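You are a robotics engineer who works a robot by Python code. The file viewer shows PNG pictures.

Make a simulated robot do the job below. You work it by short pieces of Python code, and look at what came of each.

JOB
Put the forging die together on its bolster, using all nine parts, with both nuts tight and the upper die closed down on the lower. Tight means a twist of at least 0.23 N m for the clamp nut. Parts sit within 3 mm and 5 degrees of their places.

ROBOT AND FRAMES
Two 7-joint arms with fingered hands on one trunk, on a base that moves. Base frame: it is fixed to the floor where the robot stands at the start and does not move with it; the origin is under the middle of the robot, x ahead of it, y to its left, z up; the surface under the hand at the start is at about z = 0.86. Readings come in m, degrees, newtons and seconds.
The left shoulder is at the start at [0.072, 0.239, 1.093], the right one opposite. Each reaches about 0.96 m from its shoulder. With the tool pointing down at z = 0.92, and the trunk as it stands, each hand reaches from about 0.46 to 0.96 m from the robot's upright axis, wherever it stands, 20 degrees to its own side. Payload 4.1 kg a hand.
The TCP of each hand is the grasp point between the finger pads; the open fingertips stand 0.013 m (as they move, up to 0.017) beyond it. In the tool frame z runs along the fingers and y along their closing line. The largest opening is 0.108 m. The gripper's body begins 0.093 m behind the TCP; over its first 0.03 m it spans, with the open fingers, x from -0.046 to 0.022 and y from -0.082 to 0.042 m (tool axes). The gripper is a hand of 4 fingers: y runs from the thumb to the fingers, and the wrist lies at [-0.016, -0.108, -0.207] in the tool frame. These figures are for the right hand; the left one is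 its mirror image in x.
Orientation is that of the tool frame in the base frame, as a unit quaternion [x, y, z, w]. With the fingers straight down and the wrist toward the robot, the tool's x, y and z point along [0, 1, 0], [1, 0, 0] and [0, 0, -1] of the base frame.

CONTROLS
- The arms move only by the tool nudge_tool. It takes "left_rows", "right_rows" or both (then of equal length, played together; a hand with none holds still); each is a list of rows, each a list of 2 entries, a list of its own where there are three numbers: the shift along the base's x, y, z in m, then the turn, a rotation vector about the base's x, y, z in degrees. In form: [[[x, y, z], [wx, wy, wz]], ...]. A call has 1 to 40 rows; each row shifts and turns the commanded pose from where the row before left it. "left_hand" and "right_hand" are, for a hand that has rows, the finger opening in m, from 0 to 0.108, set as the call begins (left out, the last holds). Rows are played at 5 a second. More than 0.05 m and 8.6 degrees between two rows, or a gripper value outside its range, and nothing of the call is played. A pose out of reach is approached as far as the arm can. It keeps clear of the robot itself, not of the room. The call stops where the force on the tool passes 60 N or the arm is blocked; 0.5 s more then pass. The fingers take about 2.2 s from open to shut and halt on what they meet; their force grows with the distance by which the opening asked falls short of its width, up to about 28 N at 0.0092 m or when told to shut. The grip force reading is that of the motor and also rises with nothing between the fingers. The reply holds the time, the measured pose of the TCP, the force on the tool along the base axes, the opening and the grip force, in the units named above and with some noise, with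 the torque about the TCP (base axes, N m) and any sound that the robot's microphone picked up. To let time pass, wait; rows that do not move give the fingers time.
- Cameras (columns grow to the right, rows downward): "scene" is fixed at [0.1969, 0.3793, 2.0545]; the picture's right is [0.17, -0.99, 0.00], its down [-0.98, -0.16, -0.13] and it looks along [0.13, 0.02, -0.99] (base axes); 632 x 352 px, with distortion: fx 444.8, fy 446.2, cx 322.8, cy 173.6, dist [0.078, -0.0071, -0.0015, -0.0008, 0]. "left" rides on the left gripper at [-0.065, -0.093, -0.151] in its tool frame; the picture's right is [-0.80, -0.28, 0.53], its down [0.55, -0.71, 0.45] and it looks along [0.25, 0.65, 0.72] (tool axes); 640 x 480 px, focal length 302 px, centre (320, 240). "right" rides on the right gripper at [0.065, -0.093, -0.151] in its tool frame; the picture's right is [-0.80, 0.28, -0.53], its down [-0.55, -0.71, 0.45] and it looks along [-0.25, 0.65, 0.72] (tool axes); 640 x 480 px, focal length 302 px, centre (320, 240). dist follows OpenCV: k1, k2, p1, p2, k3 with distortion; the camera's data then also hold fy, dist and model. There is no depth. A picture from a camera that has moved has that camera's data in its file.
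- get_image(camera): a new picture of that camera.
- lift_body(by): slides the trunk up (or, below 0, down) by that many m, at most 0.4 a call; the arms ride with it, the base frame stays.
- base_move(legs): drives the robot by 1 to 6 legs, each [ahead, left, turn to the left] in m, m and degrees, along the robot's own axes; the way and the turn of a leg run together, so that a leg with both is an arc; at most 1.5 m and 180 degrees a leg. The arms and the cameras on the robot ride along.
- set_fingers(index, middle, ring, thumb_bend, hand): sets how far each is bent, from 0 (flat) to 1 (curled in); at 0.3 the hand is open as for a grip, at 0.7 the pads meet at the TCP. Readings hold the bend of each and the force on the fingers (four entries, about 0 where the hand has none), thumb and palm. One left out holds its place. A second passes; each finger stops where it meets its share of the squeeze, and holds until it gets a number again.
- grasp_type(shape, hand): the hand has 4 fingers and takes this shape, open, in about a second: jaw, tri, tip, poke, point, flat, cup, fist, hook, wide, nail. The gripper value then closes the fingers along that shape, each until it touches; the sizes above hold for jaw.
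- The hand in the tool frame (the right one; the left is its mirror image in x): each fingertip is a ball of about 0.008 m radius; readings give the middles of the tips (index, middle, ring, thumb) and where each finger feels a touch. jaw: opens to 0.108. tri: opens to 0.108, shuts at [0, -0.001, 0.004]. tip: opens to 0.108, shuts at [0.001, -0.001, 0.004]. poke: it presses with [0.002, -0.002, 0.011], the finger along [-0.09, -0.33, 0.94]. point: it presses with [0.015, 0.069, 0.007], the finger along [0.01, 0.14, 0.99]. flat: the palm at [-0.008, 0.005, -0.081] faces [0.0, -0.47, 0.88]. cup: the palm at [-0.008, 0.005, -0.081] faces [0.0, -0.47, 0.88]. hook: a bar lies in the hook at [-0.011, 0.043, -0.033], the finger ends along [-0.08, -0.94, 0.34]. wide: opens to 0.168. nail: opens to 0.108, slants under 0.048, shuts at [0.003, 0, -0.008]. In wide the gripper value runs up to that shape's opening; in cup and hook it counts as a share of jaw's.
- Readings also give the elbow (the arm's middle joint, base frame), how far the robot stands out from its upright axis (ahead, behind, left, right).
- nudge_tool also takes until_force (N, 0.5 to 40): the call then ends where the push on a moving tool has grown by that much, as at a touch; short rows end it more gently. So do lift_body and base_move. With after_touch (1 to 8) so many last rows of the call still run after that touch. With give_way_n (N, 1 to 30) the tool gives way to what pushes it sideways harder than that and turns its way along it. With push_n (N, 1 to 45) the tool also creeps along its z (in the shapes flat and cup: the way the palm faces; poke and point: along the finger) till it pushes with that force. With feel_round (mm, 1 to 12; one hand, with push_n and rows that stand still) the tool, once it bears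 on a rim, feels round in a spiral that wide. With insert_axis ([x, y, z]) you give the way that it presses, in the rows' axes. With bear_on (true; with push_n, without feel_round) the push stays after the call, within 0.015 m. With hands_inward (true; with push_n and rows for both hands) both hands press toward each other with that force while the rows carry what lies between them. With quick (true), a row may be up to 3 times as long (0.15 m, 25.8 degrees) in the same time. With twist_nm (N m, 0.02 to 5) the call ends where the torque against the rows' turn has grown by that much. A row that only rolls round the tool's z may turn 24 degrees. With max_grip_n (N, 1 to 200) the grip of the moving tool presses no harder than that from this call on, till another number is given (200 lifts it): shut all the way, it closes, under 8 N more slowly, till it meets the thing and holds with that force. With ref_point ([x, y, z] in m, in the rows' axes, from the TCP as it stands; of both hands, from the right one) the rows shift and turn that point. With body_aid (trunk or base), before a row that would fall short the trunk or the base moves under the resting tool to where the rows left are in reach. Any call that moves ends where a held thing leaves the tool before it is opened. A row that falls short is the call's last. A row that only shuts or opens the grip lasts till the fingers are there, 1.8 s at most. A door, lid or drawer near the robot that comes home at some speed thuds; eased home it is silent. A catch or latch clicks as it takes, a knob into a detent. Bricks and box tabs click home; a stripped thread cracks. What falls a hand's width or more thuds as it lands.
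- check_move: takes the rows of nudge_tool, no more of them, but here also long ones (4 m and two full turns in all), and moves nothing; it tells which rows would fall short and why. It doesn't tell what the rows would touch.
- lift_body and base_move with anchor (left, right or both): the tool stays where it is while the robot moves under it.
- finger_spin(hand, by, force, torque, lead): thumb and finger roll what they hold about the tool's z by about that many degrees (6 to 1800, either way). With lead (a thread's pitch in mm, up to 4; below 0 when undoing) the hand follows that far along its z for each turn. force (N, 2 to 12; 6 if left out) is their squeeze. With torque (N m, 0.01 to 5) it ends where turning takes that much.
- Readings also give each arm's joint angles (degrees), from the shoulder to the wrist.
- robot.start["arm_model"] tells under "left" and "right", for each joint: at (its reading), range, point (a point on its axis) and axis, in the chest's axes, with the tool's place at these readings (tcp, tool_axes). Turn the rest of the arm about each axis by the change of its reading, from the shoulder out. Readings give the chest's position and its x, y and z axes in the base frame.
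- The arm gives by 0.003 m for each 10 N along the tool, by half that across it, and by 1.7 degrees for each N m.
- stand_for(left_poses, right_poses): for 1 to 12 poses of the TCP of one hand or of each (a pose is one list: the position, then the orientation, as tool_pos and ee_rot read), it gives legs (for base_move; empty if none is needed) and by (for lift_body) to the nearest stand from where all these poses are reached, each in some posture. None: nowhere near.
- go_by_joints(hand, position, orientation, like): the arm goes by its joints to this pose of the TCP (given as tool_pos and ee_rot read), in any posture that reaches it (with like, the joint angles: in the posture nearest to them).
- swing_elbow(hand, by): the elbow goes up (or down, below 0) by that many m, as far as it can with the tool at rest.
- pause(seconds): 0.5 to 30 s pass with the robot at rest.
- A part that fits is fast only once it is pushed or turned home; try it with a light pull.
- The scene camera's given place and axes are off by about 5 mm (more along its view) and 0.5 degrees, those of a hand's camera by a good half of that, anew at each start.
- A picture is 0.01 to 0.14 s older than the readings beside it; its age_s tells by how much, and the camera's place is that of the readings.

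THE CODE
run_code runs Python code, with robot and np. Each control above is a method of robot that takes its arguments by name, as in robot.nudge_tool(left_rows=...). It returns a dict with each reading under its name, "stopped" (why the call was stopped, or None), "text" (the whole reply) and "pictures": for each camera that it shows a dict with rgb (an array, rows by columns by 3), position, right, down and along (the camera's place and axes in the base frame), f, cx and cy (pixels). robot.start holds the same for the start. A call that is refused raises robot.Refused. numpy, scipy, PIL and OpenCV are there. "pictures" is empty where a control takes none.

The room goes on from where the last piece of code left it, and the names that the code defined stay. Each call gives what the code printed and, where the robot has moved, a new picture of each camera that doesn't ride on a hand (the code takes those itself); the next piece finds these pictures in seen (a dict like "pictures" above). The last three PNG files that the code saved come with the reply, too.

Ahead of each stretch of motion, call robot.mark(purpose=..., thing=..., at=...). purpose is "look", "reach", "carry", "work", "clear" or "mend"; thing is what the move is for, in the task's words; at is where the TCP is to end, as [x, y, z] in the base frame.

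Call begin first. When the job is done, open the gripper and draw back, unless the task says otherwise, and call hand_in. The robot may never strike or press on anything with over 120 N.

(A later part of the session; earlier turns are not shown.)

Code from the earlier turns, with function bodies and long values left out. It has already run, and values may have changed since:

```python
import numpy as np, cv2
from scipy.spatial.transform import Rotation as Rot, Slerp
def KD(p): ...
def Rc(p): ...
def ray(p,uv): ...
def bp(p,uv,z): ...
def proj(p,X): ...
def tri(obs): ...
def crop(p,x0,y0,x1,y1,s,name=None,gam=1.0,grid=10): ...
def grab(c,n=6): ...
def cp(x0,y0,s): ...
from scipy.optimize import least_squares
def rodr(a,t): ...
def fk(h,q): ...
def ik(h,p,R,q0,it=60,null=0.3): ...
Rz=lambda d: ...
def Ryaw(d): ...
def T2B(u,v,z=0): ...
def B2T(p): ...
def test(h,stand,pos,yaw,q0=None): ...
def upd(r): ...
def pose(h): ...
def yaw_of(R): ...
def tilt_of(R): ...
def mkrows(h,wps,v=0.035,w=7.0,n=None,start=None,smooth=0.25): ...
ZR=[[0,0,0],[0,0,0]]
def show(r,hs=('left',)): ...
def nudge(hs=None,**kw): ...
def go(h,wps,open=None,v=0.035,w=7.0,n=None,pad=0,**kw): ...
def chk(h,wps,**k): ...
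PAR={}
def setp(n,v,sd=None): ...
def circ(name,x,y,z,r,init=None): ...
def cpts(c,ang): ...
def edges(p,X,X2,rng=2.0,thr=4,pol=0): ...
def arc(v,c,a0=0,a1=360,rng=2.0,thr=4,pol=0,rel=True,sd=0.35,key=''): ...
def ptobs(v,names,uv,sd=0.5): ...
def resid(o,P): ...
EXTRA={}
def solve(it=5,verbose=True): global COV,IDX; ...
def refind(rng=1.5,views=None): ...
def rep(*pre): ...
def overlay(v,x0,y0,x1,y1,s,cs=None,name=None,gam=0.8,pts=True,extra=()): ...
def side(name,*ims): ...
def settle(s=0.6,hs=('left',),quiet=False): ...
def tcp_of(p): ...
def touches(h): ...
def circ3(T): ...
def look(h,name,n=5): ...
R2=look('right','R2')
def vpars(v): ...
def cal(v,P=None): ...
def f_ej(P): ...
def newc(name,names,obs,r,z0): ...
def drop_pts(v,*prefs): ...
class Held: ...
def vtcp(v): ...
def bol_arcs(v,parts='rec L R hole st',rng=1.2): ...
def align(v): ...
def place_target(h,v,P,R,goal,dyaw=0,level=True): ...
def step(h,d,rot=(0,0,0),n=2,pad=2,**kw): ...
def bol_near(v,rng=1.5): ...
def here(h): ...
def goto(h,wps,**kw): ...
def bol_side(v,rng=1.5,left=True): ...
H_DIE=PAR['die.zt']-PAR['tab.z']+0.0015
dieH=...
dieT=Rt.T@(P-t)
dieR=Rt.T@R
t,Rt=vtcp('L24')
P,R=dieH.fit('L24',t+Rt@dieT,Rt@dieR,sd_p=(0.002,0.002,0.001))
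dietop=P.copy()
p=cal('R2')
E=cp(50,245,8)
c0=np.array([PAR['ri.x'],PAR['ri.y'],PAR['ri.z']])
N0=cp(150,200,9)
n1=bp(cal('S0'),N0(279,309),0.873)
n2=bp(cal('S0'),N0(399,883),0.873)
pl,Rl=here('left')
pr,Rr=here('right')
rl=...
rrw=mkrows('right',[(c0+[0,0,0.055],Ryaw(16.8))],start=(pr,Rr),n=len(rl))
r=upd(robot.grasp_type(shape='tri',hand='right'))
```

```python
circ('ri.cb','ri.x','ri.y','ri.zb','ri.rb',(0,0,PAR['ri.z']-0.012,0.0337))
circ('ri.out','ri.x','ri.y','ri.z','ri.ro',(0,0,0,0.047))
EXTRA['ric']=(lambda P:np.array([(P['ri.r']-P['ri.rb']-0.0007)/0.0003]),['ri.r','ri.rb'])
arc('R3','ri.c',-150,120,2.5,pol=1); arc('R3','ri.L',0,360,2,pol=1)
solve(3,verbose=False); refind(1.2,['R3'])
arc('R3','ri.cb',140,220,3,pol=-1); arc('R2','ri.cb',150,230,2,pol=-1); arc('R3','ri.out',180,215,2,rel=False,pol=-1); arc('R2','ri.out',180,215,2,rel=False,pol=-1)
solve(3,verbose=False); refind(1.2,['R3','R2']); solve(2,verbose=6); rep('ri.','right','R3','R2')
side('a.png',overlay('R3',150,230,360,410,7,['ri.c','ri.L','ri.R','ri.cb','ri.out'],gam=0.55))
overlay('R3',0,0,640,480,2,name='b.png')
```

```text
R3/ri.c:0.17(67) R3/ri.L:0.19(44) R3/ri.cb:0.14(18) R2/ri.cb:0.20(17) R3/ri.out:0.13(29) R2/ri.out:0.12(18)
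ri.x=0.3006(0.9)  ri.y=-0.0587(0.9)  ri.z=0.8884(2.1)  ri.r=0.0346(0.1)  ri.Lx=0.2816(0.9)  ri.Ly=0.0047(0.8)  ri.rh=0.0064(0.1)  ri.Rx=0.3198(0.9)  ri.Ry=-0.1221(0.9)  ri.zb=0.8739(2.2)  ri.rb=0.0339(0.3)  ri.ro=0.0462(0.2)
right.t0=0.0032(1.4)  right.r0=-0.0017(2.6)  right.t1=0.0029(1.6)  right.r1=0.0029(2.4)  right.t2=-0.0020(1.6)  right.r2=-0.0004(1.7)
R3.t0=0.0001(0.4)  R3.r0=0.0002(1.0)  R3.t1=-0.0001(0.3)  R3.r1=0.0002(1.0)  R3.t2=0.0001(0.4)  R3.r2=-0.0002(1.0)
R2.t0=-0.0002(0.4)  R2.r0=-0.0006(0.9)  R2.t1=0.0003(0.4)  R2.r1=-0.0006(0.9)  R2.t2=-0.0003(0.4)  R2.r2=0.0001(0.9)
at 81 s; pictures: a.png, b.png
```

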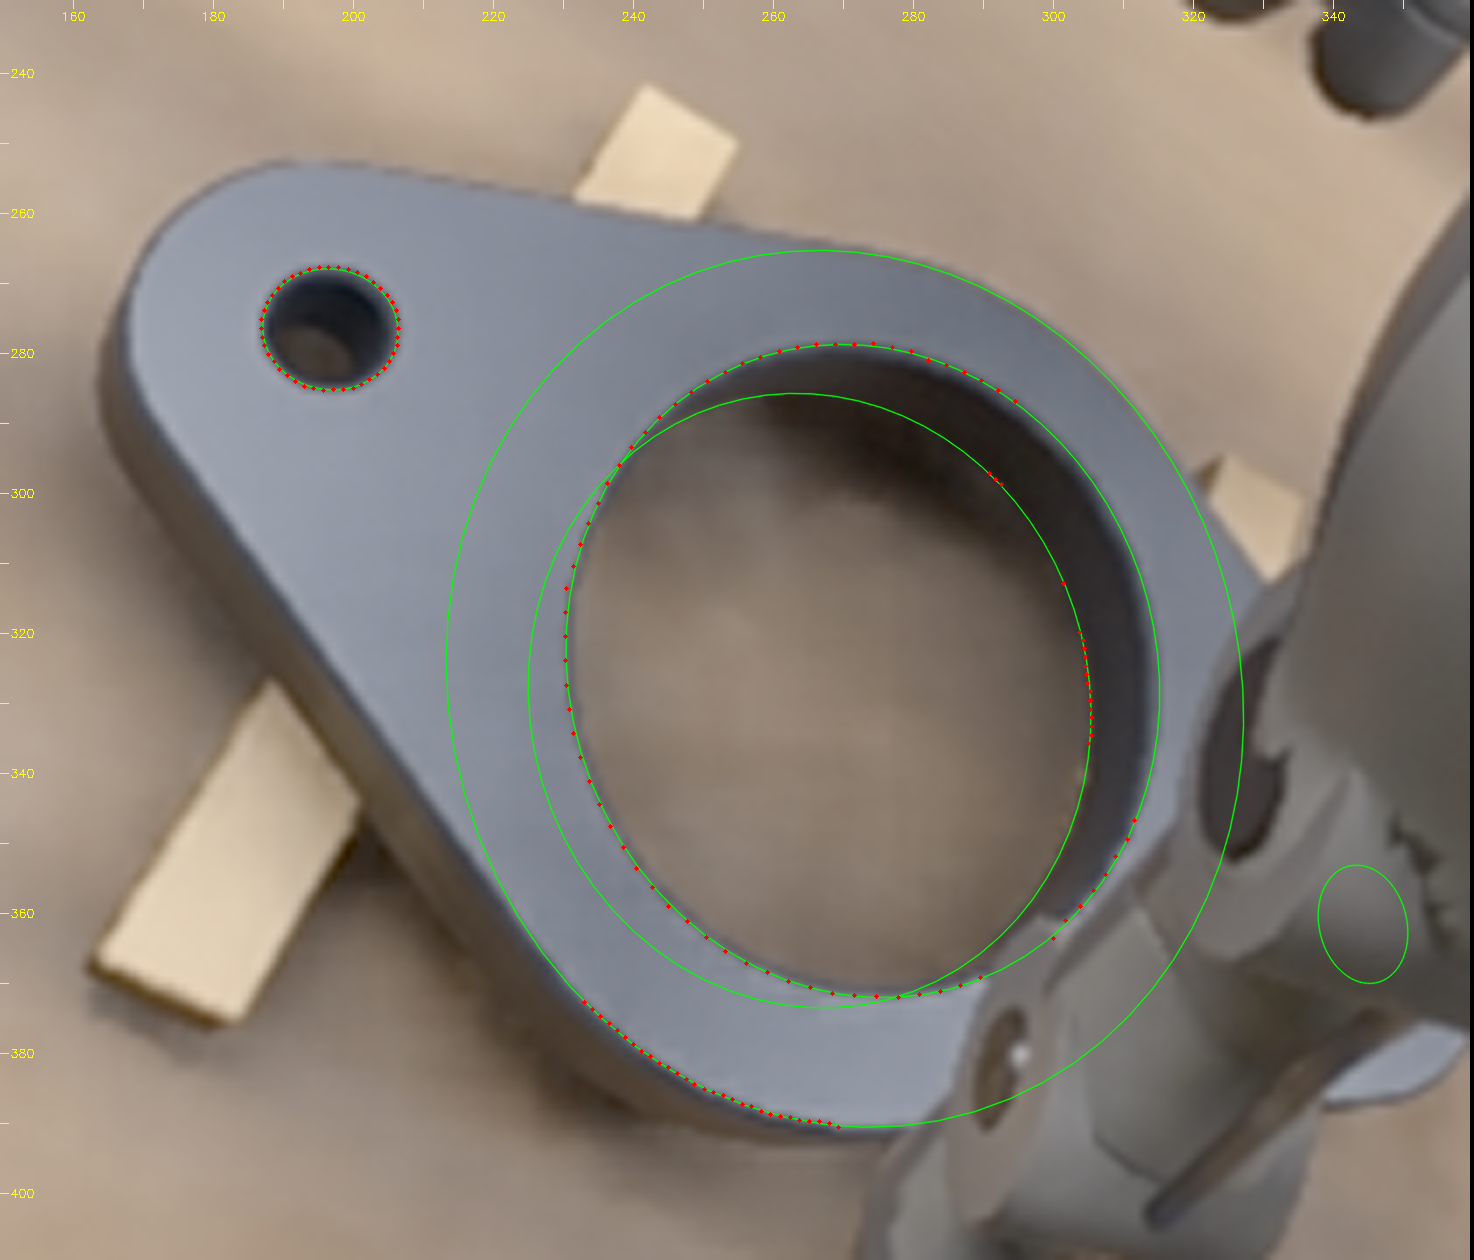

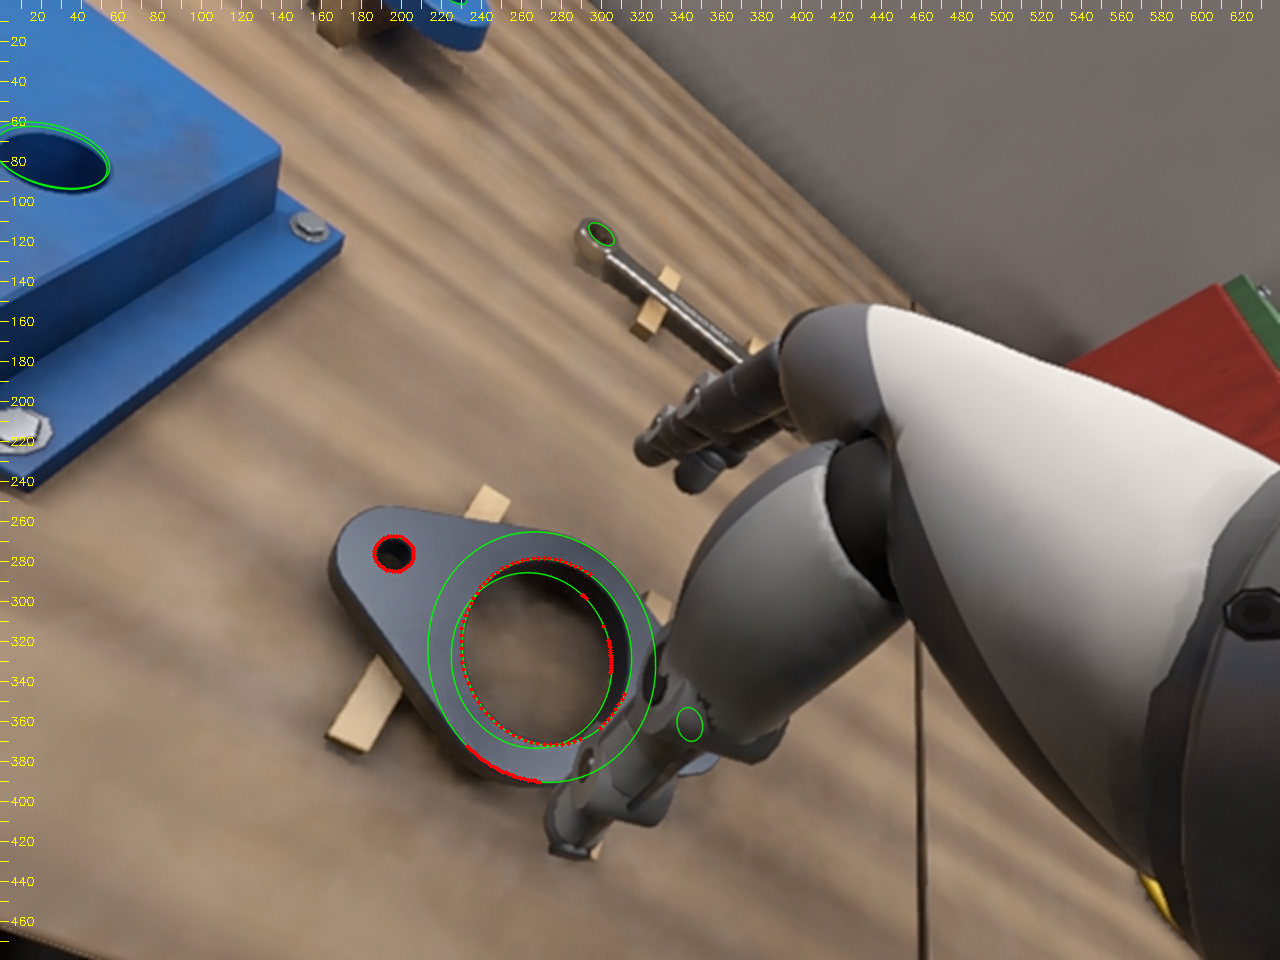

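```python
arc('R3','bo.pRi',90,270,4,pol=1); arc('R3','bo.pR',-50,50,4,pol=1); solve(3,verbose=False); refind(1.5,['R3']); solve(2,verbose=3); rep('ri.','right','R3')
c0=np.array([PAR['ri.x'],PAR['ri.y'],PAR['ri.z']]); ryaw=np.degrees(np.arctan2(PAR['ri.Ly']-PAR['ri.Ry'],PAR['ri.Lx']-PAR['ri.Rx']))-90; print(ryaw)
R=Ryaw(ryaw); tgt=c0+[0,0,-0.004]-R@[-0.002,0,0]
r=goto('right',[(tgt+[0,0,0.025],R),(tgt,R)],v=0.015,open=0.108)
R4=look('right','R4'); arc('R4','ri.c',-140,40,2.5,pol=1); arc('R4','ri.L',0,360,2.5,pol=1); arc('R4','bo.pRi',90,270,3,pol=1); arc('R4','bo.pR',-50,50,3,pol=1)
solve(3,verbose=False); refind(1.2,['R4']); solve(2,verbose=4); rep('ri.','right','R4')
c0=np.array([PAR['ri.x'],PAR['ri.y'],PAR['ri.z']]); t,Rt=vtcp('R4'); print('ring top in tool',Rt.T@(c0-t))
overlay('R4',150,170,450,450,4,['ri.c','ri.L','ri.R','ri.cb','ri.out'],gam=0.55,name='a.png')
```

```text
R2/ri.out:0.12(18) R3/bo.pRi:0.14(28) R3/bo.pR:0.12(20)
ri.x=0.3004(0.9)  ri.y=-0.0585(0.8)  ri.z=0.8893(2.0)  ri.r=0.0346(0.1)  ri.Lx=0.2814(0.8)  ri.Ly=0.0049(0.8)  ri.rh=0.0064(0.1)  ri.Rx=0.3195(0.9)  ri.Ry=-0.1219(0.9)  ri.zb=0.8747(2.1)  ri.rb=0.0338(0.2)  ri.ro=0.0461(0.1)
right.t0=0.0040(1.4)  right.r0=-0.0042(1.8)  right.t1=0.0018(1.3)  right.r1=0.0014(2.2)  right.t2=-0.0023(1.6)  right.r2=-0.0003(1.6)
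R3.t0=0.0001(0.4)  R3.r0=0.0004(1.0)  R3.t1=-0.0000(0.3)  R3.r1=-0.0004(1.0)  R3.t2=-0.0003(0.3)  R3.r2=0.0003(0.9)
16.71213716289502
t 82.9 stopped: None
right pos [0.2994, -0.0555, 0.8853] yaw 16.74 tilt [ 0.02 -0.16] F [0.3, 0.6, 0.7] M [-0.01, -0.03, -0.02] open 0.1054 grip 0.0
   ff [0.1, 0.0, 0.1, 0.1, 0.1, 0.0] tips [[0.0094, 0.0609, 0.0037], [-0.0105, 0.0622, 0.003], [-0.0277, -0.0085, -0.0584], [-0.0069, -0.0608, 0.0015]] 
   q [34.4, 67.3, -65.2, 114.7, -155.6, 50.6, -111.9] elbow [0.1007, -0.3822, 1.2565]
  | right joints allow a turn about the tool's z of: [360.0, -40.0]
   miss mm [-0.2  0.8  0.7]
R4 tcp [ 0.2999 -0.0562  0.8868] vs reading (mm) [ 0.5 -0.7  1.5] deg [ 0.11  0.02 -0.08] sd 0.0
R4/ri.c:0.25(69) R4/ri.L:0.24(57) R4/bo.pR:0.14(12)
ri.x=0.3002(0.9)  ri.y=-0.0584(0.8)  ri.z=0.8896(2.0)  ri.r=0.0346(0.1)  ri.Lx=0.2813(0.8)  ri.Ly=0.0049(0.8)  ri.rh=0.0065(0.0)  ri.Rx=0.3193(0.9)  ri.Ry=-0.1217(0.9)  ri.zb=0.8750(2.1)  ri.rb=0.0338(0.2)  ri.ro=0.0461(0.1)
right.t0=0.0038(1.3)  right.r0=-0.0039(1.7)  right.t1=0.0019(1.3)  right.r1=0.0014(1.9)  right.t2=-0.0024(1.6)  right.r2=-0.0005(1.4)
R4.t0=0.0000(0.3)  R4.r0=0.0001(1.0)  R4.t1=0.0003(0.3)  R4.r1=-0.0007(1.0)  R4.t2=-0.0002(0.3)  R4.r2=-0.0006(0.9)
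ring top in tool [-0.0026  0.0001 -0.0036]
at 83 s; pictures: scene, a.png
```

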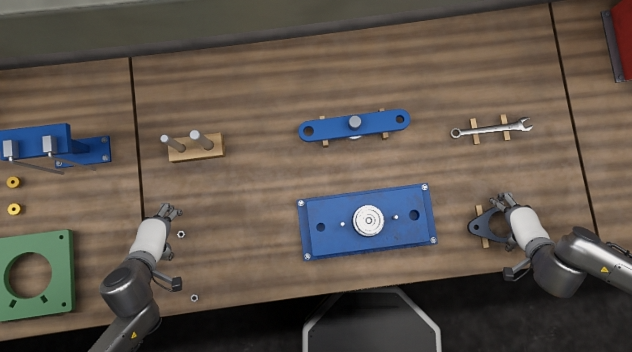

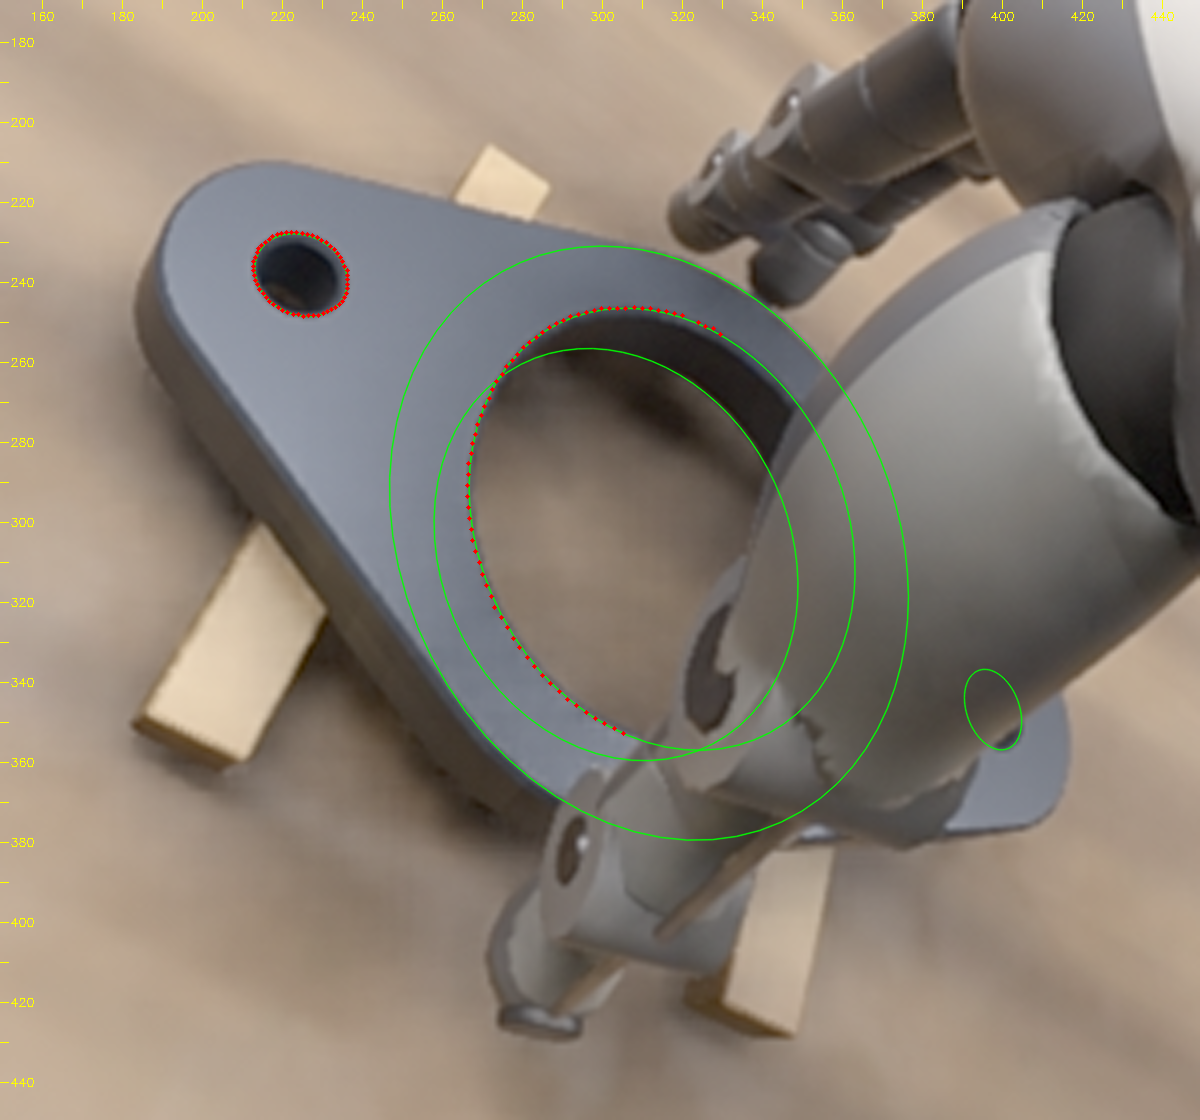

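```python
r=nudge(right_rows=[[[0,0,-0.0008],[0,0,0]]]+[ZR]*4,right_hand=0.0,max_grip_n=24)
R5=look('right','R5'); t,Rt=vtcp('R5')
Rr0=Rz(ryaw); SP=np.hypot(PAR['ri.Lx']-PAR['ri.Rx'],PAR['ri.Ly']-PAR['ri.Ry'])/2
ringH=Held([('c',(0,0,0),PAR['ri.r'],-135,40,1),('L',(0,SP,0),PAR['ri.rh'],0,360,1),('endL',(0,SP,0),0.0,0,0,0)][:2])
P,R=ringH.fit('R5',c0,Rr0,sd_p=(0.002,0.002,0.0003),sd_r=(0.2,0.2,2))
ringT=Rt.T@(P-t); ringR=Rt.T@R; print(ringT)
byaw=np.degrees(np.arctan2(PAR['st.Ly']-PAR['st.Ry'],PAR['st.Lx']-PAR['st.Rx']))-90; print(byaw,SP,np.hypot(PAR['st.Lx']-PAR['st.Rx'],PAR['st.Ly']-PAR['st.Ry'])/2)
B=np.array([PAR['bo.x'],PAR['bo.y'],0])
wps=[(t+[0,0,0.06],Ryaw(ryaw)),(np.array([0.285,0.06,1.01]),Ryaw(ryaw)),(B+T2B(0,-0.04,1.01),Ryaw(byaw))]
chk('right',wps+[(B+[0,0,0.98],None),(B+[0,0,0.935],None)])
side('a.png',ringH.draw('R5',150,170,450,450,4,gam=0.55))
```

```text
t 84.8 stopped: None
right pos [0.3005, -0.057, 0.8849] yaw 16.74 tilt [ 0.09 -0.07] F [-2.9, -1.9, 1.5] M [0.07, -0.09, 0.05] open 0.098 grip 24.3
   ff [7.1, 11.1, 0.1, 0.0, 21.0, 0.0] tips [[0.009, 0.0531, 0.0062], [-0.0106, 0.0512, 0.0041], [-0.027, -0.0068, -0.068], [-0.006, -0.0521, 0.0039]] 
   q [34.2, 67.3, -65.2, 114.5, -155.8, 50.4, -111.8] elbow [0.1007, -0.3822, 1.2565]
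  | right_touch: [[0.0083, 0.0465, -0.0023], [-0.0084, 0.0466, 0.004], -, [-0.005, -0.0461, -0.0004]]
  | right joints allow a turn about the tool's z of: [360.0, -40.0]
R5 tcp [ 0.2991 -0.0574  0.8852] vs reading (mm) [-1.4 -0.4  0.3] deg [-0.06 -0.   -0.03] sd 0.0
held P [ 0.3008 -0.0586  0.8897] tilt [-0.09 -0.06] yaw 16.56 sd mm [0.18 0.07 0.26] deg [0.19 0.18 0.15] [('c', 68, 0.21), ('L', 57, 0.26)]
[-0.0016  0.0005 -0.0047]
16.7517191613197 0.06610424322149813 0.06610418497755528
every row is in reach
right fingertips at the last pose, as now bent (base frame): [[0.297, 0.305, 0.927], [0.3, 0.286, 0.929], [0.25, 0.253, 1.001], [0.2, 0.261, 0.929]]
at 85 s; pictures: scene, a.png
```

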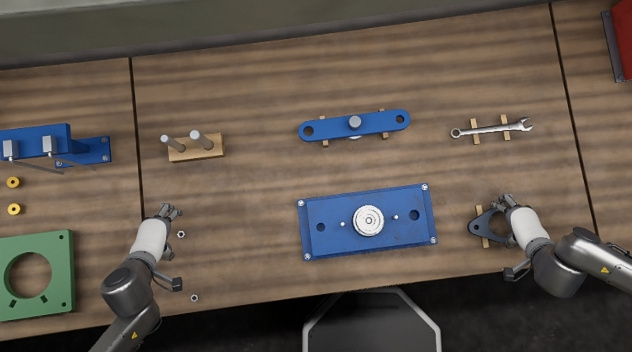

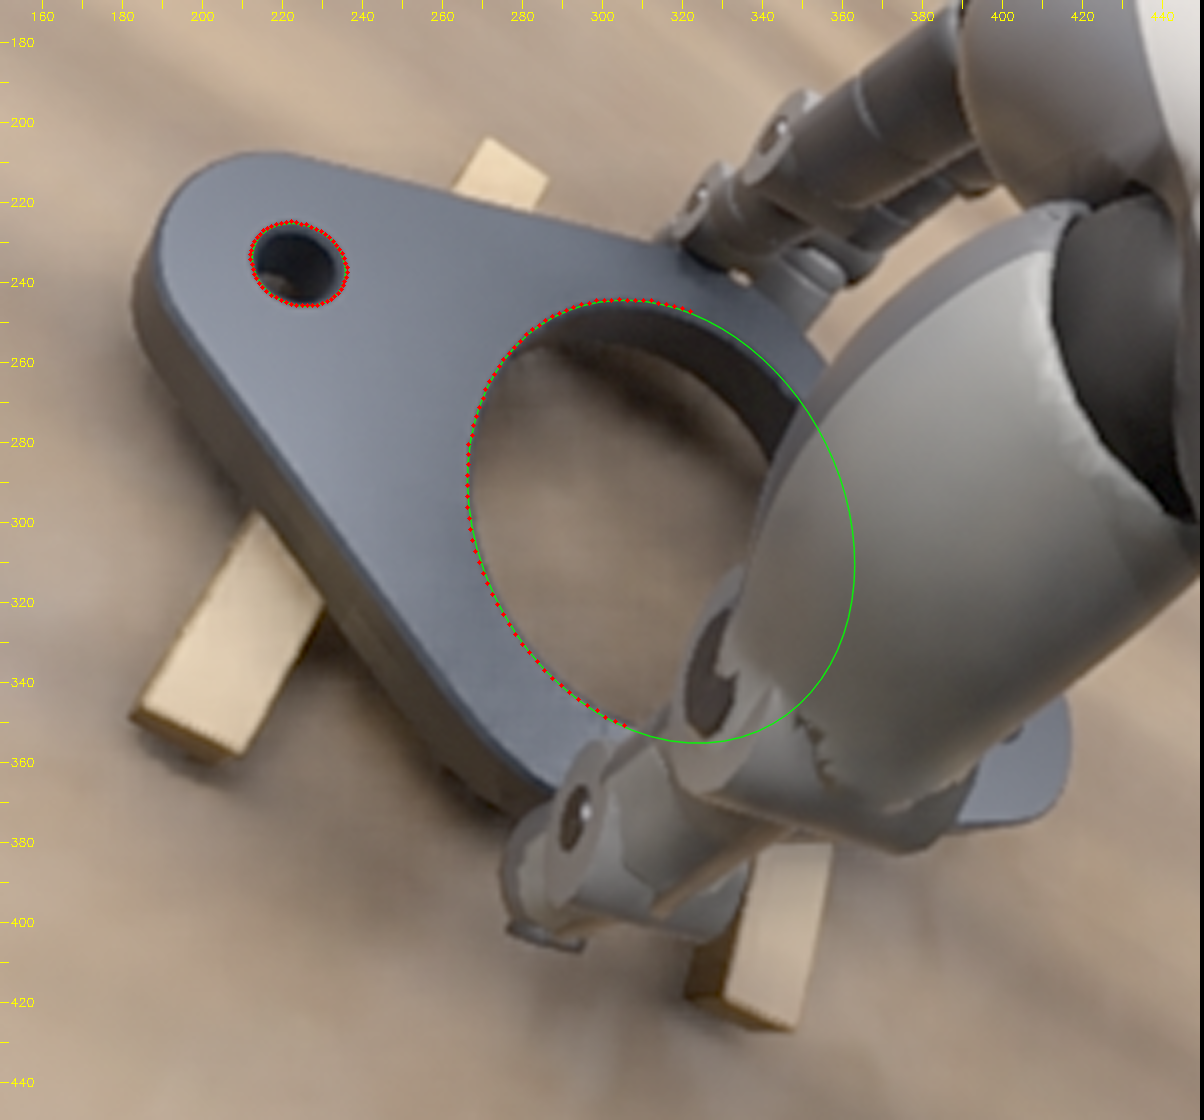

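```python
robot.mark(purpose='carry',thing='clamp ring',at=[0.250,0.284,0.94])
r=goto('right',wps,v=0.028,pad=2)
R6=look('right','R6'); t,Rt=vtcp('R6')
P,R=ringH.fit('R6',t+Rt@ringT,Rt@ringR,sd_p=(0.003,0.003,0.002),sd_r=(3,3,2),rngs=(4,2,1.2)); print(Rt.T@(P-t))
circ('d2.top','d2.x','d2.y','d2.z','die.rt',(*dietop,0))
side('a.png',ringH.draw('R6',30,130,450,470,4,['st.L','st.R','bo.pL','bo.pR','d2.top'],gam=0.7))
```

```text
t 89.2 stopped: None
right pos [0.2625, 0.2436, 1.0082] yaw 16.67 tilt [-0.28  0.21] F [1.0, 0.3, -8.8] M [0.04, 0.01, -0.01] open 0.0985 grip 23.7
   ff [7.4, 12.5, 0.1, 0.1, 19.9, 0.0] tips [[0.0096, 0.0534, 0.0045], [-0.0088, 0.0525, 0.0053], [-0.0271, -0.0044, -0.0713], [-0.0059, -0.0507, 0.0041]] 
   q [57.1, 28.9, -64.8, 113.8, -151.5, 92.5, -102.0] elbow [0.2342, -0.1329, 1.2151]
  | right_touch: [[0.0089, 0.0477, 0.0009], [-0.0085, 0.0469, 0.0049], -, [-0.0049, -0.046, 0.001]]
  | right joints allow a turn about the tool's z of: [320.0, -60.0]
   miss mm [ 0.1 -0.4 -1.2]
R6 tcp [0.261  0.2427 1.0096] vs reading (mm) [-1.5 -0.9  1.4] deg [ 0.02 -0.01  0.05] sd 0.0
held P [0.2635 0.2429 1.0098] tilt [1.51 2.8 ] yaw 17.18 sd mm [0.46 0.1  1.01] deg [1.01 0.53 0.51] [('c', 68, 0.46), ('L', 49, 0.41)]
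[-0.0008  0.0015 -0.001 ]
at 89 s; pictures: scene, a.png
```

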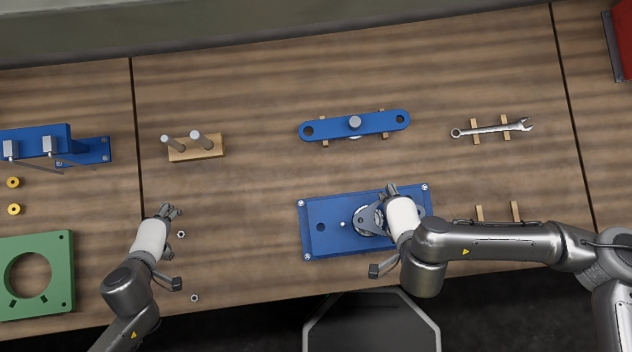

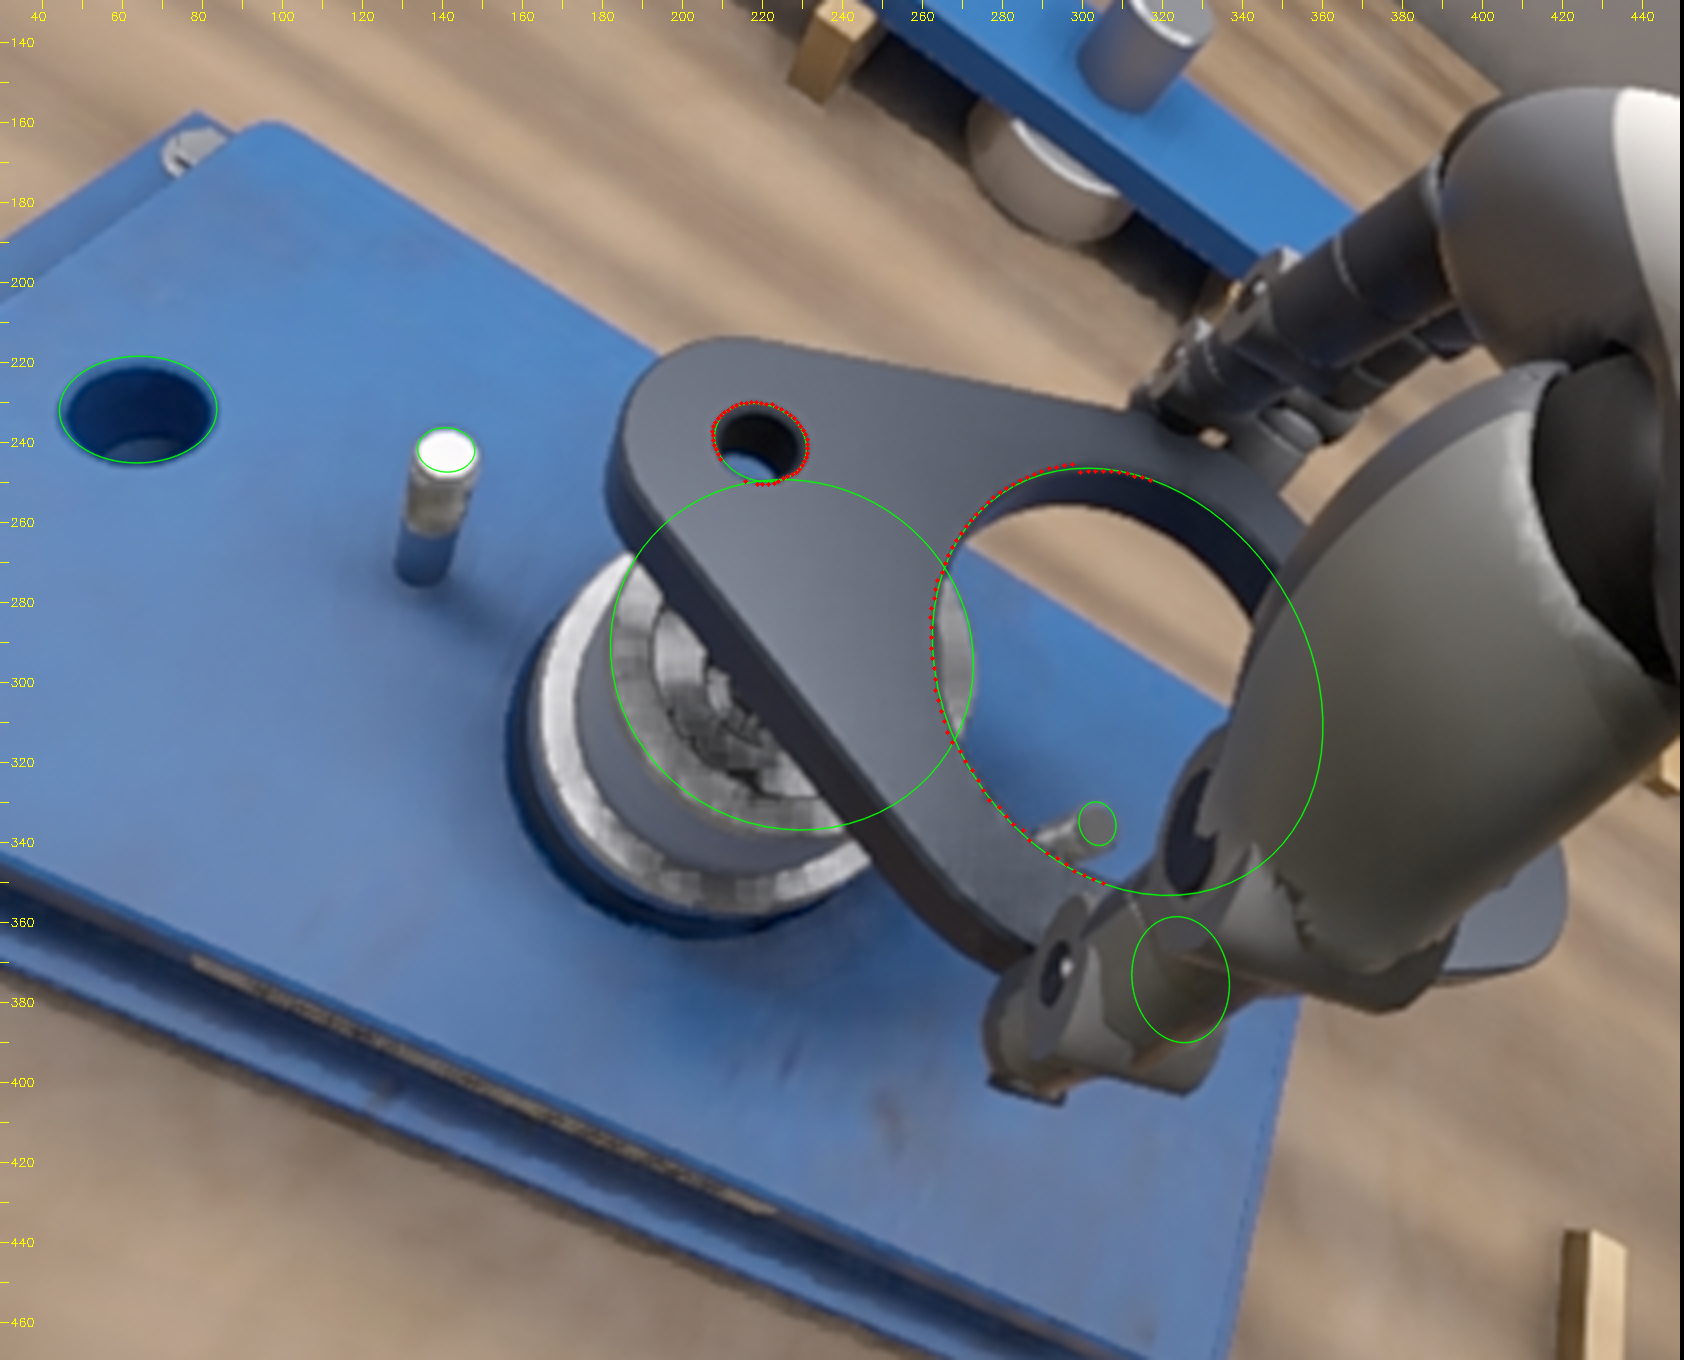

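```python
bol_arcs('R6','L',1.5); arc('R6','st.L',0,360,1.5,pol=-1); arc('R6','st.R',90,270,1.5)
circ('ri.eL','ri.Lx','ri.Ly','ri.z','ri.re',(0,0,0,0.0185)); circ('ri.eR','ri.Rx','ri.Ry','ri.z','ri.re')
circ('ri.eLb','ri.Lx','ri.Ly','ri.zb','ri.reb',(0,0,0,0.0193))
overlay('R4',170,195,270,295,8,['ri.eL','ri.eLb','ri.L'],gam=0.55,name='c.png')
for v in ('R2','R3','R4'): arc(v,'ri.eL',50,165,2.5,rel=False,pol=0)
arc('R2','ri.eR',230,345,2,rel=False)
solve(3,verbose=False); refind(1.2,['R2','R3','R4','R6']); solve(2,verbose=8); rep('ri.','right','R6')
side('a.png',overlay('R4',170,195,270,295,8,['ri.eL','ri.eLb','ri.L'],gam=0.55),overlay('R4',370,320,430,390,10,['ri.eR','ri.R'],gam=0.55))
side('b.png',crop(R6,170,200,370,380,6,None,0.55),crop(R6,375,325,435,390,8,None,0.55))
```

```text
R6/bo.pLi:0.14(27) R6/bo.pL:0.28(16) R6/st.L:0.19(27) R6/st.R:0.35(11) R2/ri.eL:0.58(23) R3/ri.eL:0.53(40) R4/ri.eL:0.50(52) R2/ri.eR:0.25(24)
ri.x=0.3001(0.8)  ri.y=-0.0579(0.8)  ri.z=0.8902(2.0)  ri.r=0.0345(0.1)  ri.Lx=0.2813(0.8)  ri.Ly=0.0053(0.8)  ri.rh=0.0064(0.0)  ri.Rx=0.3191(0.9)  ri.Ry=-0.1209(0.8)  ri.zb=0.8757(2.1)  ri.rb=0.0337(0.2)  ri.ro=0.0459(0.1)  ri.re=0.0182(0.1)  ri.reb=0.0193(50.0)
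right.t0=0.0036(1.2)  right.r0=-0.0040(1.4)  right.t1=0.0014(1.2)  right.r1=0.0015(1.5)  right.t2=-0.0022(1.5)  right.r2=-0.0011(1.0)
R6.t0=-0.0001(0.3)  R6.r0=0.0005(0.9)  R6.t1=-0.0002(0.3)  R6.r1=-0.0001(0.9)  R6.t2=0.0001(0.3)  R6.r2=0.0002(0.9)
at 89 s; pictures: c.png, a.png, b.png
```

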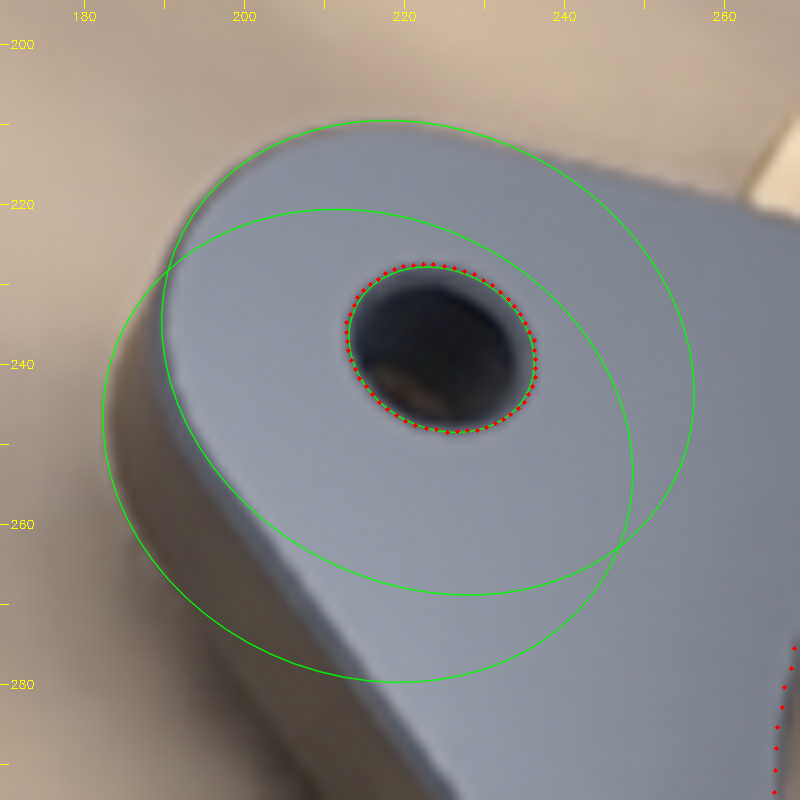

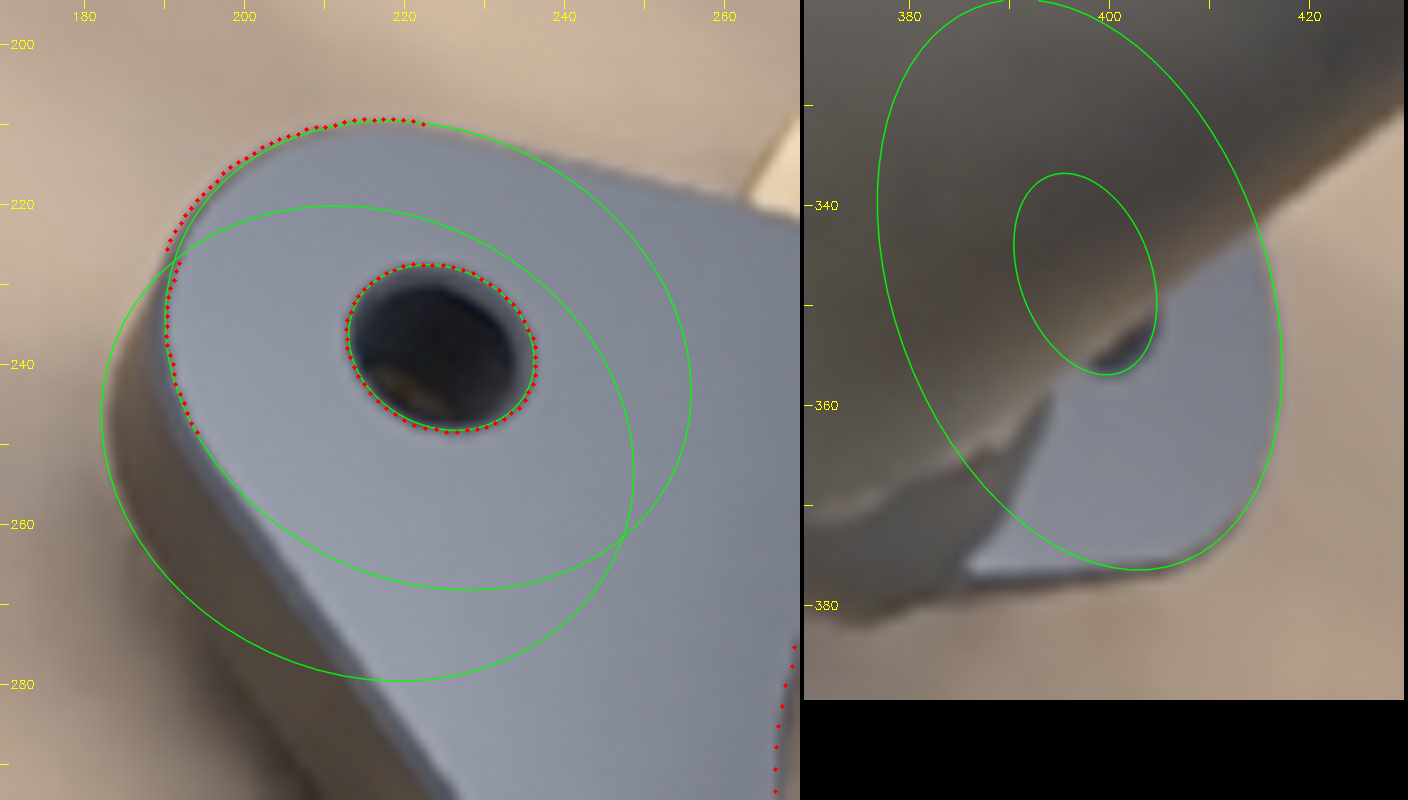

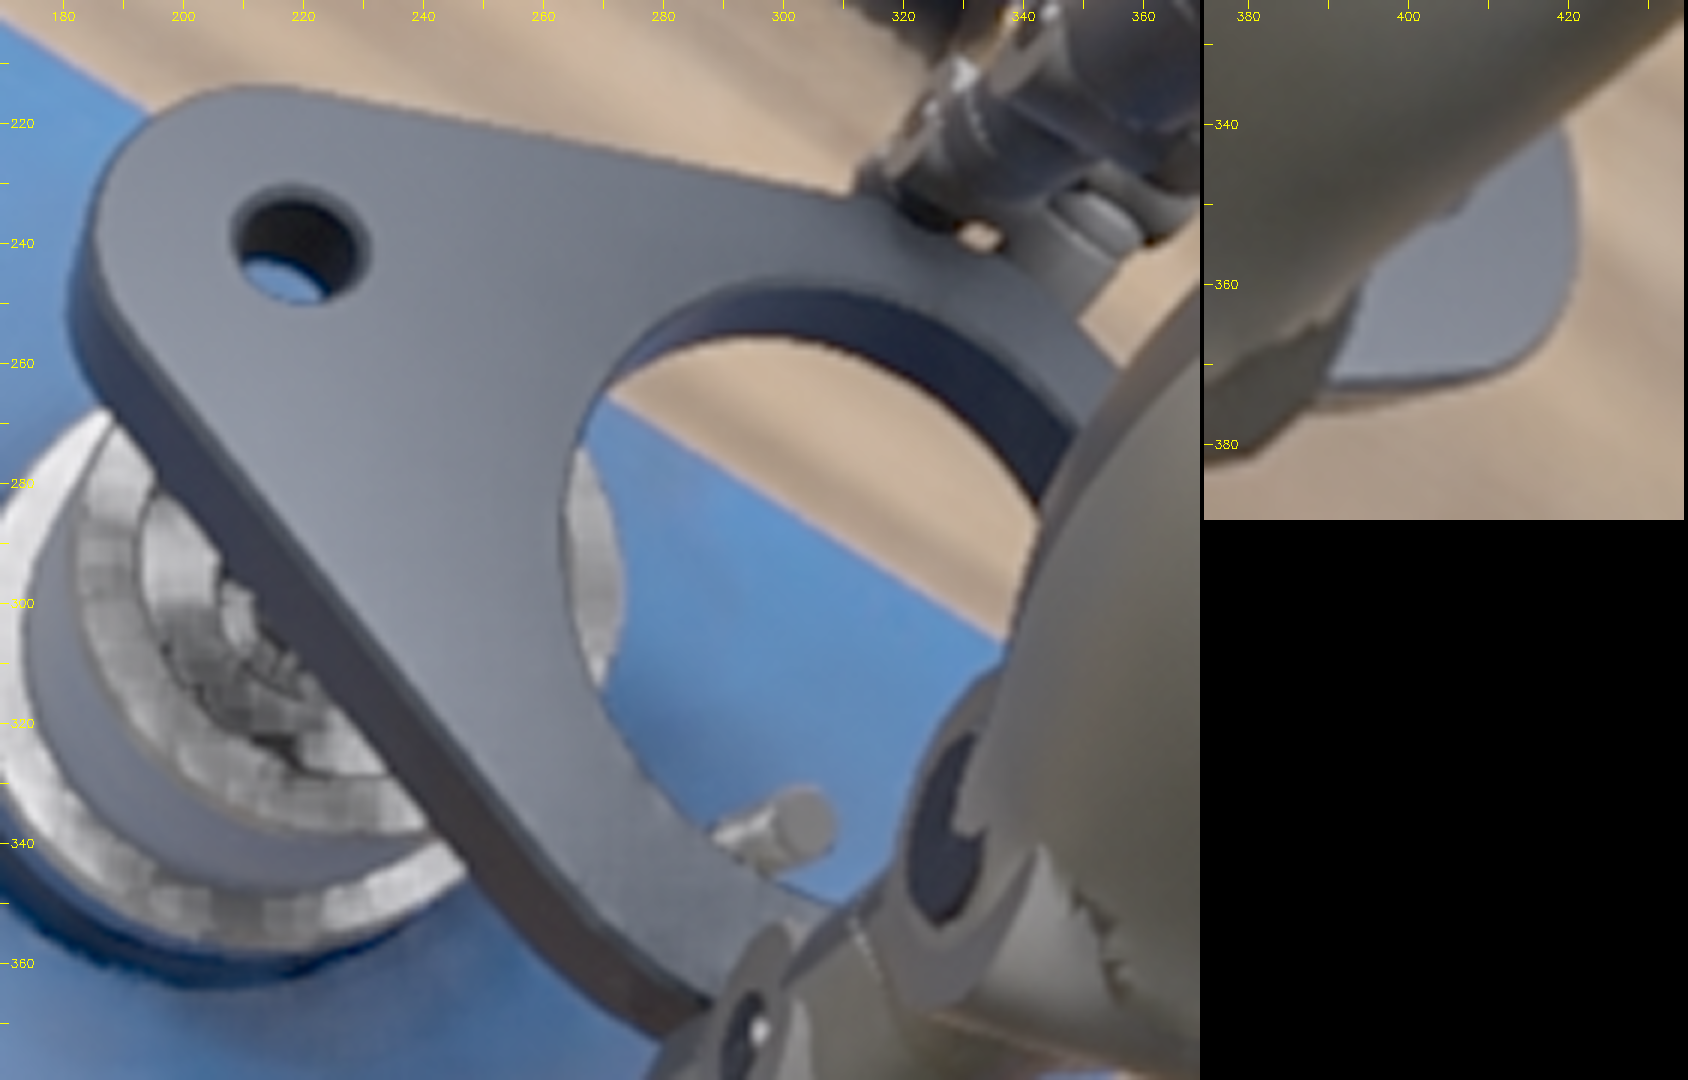

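```python
def arcc(cx,cy,z,r,a0,a1,n=None):
    n=n or int(np.clip(r*np.radians(a1-a0)/0.0009,10,60)); a=np.radians(np.linspace(a0,a1,n)); N=np.c_[np.cos(a),np.sin(a),0*a]
    return np.array([cx,cy,z])+r*N,N
def linec(p0,p1,nrm,s0=0,s1=1,n=30):
    s=np.linspace(s0,s1,n)[:,None]; return np.array(p0)*(1-s)+np.array(p1)*s,np.tile(nrm,(n,1))
def pdist(uv,poly):
    a=poly[:-1];d=poly[1:]-a; k=np.argmin(((uv[:,None]-(a+d/2)[None])**2).sum(2),1); t=d[k]/np.linalg.norm(d[k],axis=1,keepdims=True); e=uv-a[k]
    return e[:,0]*t[:,1]-e[:,1]*t[:,0]
class Model:
    def __init__(s,curves,shape,shape_sd): s.f=curves; s.shape=dict(shape); s.sd=shape_sd
    def fit(s,views,P0,R0,sd_p=(0.003,)*3,sd_r=(3,3,3),rngs=(3,1.5,1.0),fit_shape=False,thr=4,extra=None,skip=(),quiet=False):
        views=[views] if isinstance(views,str) else views
        ps=[cal(v) for v in views]; ks=list(s.sd) if fit_shape else []; x=np.zeros(6+len(ks))
        def un(x):
            sh=dict(s.shape)
            for i,k in enumerate(ks): sh[k]+=x[6+i]
            return P0+x[:3],Rot.from_rotvec(x[3:6]).as_matrix()@R0,sh
        def cv(p,P,R,sh): return [c for c in s.f(sh,R.T@(p['position']-P),p['cam']) if c[0] not in skip]
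        for rng in rngs:
            P,R,sh=un(x); E=[[edges(p,P+X@R.T,P+(X+0.001*N)@R.T,rng,thr,pol) for nm,(X,N),pol in cv(p,P,R,sh)] for p in ps]
            def res(x,raw=False):
                P,R,sh=un(x); o=[]
                for p,Ev in zip(ps,E):
                    for (nm,(X,N),pol),e in zip(cv(p,P,R,sh),Ev):
                        if len(e)==0: continue
                        r_=pdist(e,proj(p,P+X@R.T))
                        o.append((nm,len(e),round(float(np.sqrt(np.mean(r_**2))),2)) if raw else np.sign(r_)*np.sqrt(np.log1p((r_/0.5)**2))*0.5/(0.3*np.sqrt(max(1,len(e)/10))))
                if raw: return o
                return np.concatenate(o+[x[:3]/np.array(sd_p),np.degrees(x[3:6])/np.array(sd_r),x[6:]/np.array([s.sd[k] for k in ks])]+([extra(P,R)] if extra else []))
            so=least_squares(res,x,x_scale=[1e-3]*3+[1e-2]*3+[1e-3]*len(ks),diff_step=None,max_nfev=30); x=so.x
        s.E=dict(zip(views,E)); rr_=res(x,True); s.P,s.R,s.shape=un(x); s.skip=skip; sd=np.sqrt(np.diag(np.linalg.inv(so.jac.T@so.jac)))
        if not quiet: print('P',s.P,'tilt',np.degrees(s.R[:2,2]).round(2),'yaw %.2f'%np.degrees(np.arctan2(s.R[1,0],s.R[0,0])),'sd mm',(sd[:3]*1e3).round(2),'deg',np.degrees(sd[3:6]).round(2),rr_)
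        if ks: print({k:round(v*1000,2) for k,v in s.shape.items()})
        return s.P,s.R
    def draw(s,v,x0,y0,x1,y1,sc,cs=(),gam=0.7,PR=None):
        P,R=PR or (s.P,s.R); p=cal(v)
        im=overlay(v,x0,y0,x1,y1,sc,cs,gam=gam,pts=False,extra=[P+X@R.T for nm,(X,N),pol in s.f(s.shape,R.T@(p['position']-P),p['cam']) if nm not in getattr(s,'skip',())])
        for e in getattr(s,'E',{}).get(v,[]):
            for q in e: cv2.circle(im,tuple(int(t) for t in (q-[x0,y0]+.5)*sc),2,(255,0,0),-1)
        return im
def ring_curves(h,cam,name):
    c=h['c'];T=h['T'];S=h['S']; a=np.degrees(np.arcsin((h['ro']-h['re'])/S)); ar=np.radians(a)
    def ln(sg,dr,z,s0,s1):
        n=np.array([sg*np.cos(ar),np.sin(ar),0]); return linec(n*(h['ro']-dr)+[0,0,z],n*(h['re']-dr)+[0,S,z],n,s0,s1)
    return [('hL',arcc(0,S,-c,h['rh'],0,360,40),0),('bore near',arcc(0,0,-c,h['rb'],75,190),0),('bore far',arcc(0,0,-c,h['rb'],-15,45),1),('bore bot',arcc(0,0,-T+c,h['rb'],-20,50),-1),
      ('endL',arcc(0,S,-c,h['re'],a,95),0),('far',ln(1,0,-c,0.2,1),0),('near top',ln(-1,c,0,0,1),-1),('near bot',ln(-1,0,-T+c,0.45,1),1),('endR',arcc(0,-S,-c,h['re'],205,290),0)]
ringM=Model(ring_curves,dict(c=0.001,T=0.0148,S=0.0661,ro=0.047,re=0.019,rh=0.0054,rb=0.0335),dict(c=0.0004,T=0.002,ro=0.001,re=0.001,rh=0.001,rb=0.001))
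c0=np.array([PAR['ri.x'],PAR['ri.y'],PAR['ri.z']])
ringM.fit(['R4','R3'],c0,Rz(ryaw),sd_p=(0.0005,)*3,sd_r=(0.1,0.1,0.3),fit_shape=True,rngs=(2,1.2,1),skip=('near bot',))
A=ringM.draw('R4',170,195,430,390,5,gam=0.55)
P,R=ringM.fit('R6',ringH.P,ringH.R)
side('a.png',A); side('b.png',ringM.draw('R6',170,195,430,390,5,gam=0.55))
t,Rt=vtcp('R6'); print(Rt.T@(P-t))
```

```text
P [ 0.3003 -0.0581  0.89  ] tilt [ 0.01 -0.04] yaw 16.60 sd mm [0.09 0.04 0.15] deg [0.07 0.09 0.06] [('hL', 28, 0.19), ('bore near', 60, 0.25), ('bore far', 27, 0.45), ('bore bot', 18, 0.15), ('endL', 25, 0.22), ('far', 30, 0.27), ('near top', 30, 0.11), ('endR', 30, 0.26), ('hL', 40, 0.12), ('bore near', 60, 0.13), ('bore far', 40, 0.16), ('bore bot', 8, 0.62), ('endL', 25, 0.26), ('far', 30, 0.32), ('near top', 30, 0.11), ('endR', 18, 0.46)]
{'c': np.float64(0.36), 'T': np.float64(16.08), 'S': 66.1, 'ro': np.float64(46.43), 're': np.float64(18.61), 'rh': np.float64(6.5), 'rb': np.float64(34.58)}
P [0.2638 0.2436 1.0118] tilt [-0.39  4.14] yaw 17.01 sd mm [0.07 0.07 0.13] deg [0.12 0.11 0.08] [('hL', 40, 0.37), ('bore near', 55, 0.58), ('bore far', 26, 0.35), ('bore bot', 46, 0.22), ('endL', 25, 0.26), ('far', 30, 0.21), ('near top', 30, 0.1), ('near bot', 22, 0.31), ('endR', 30, 0.23)]
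[-0.0004  0.0017 -0.003 ]
at 89 s; pictures: a.png, b.png
```

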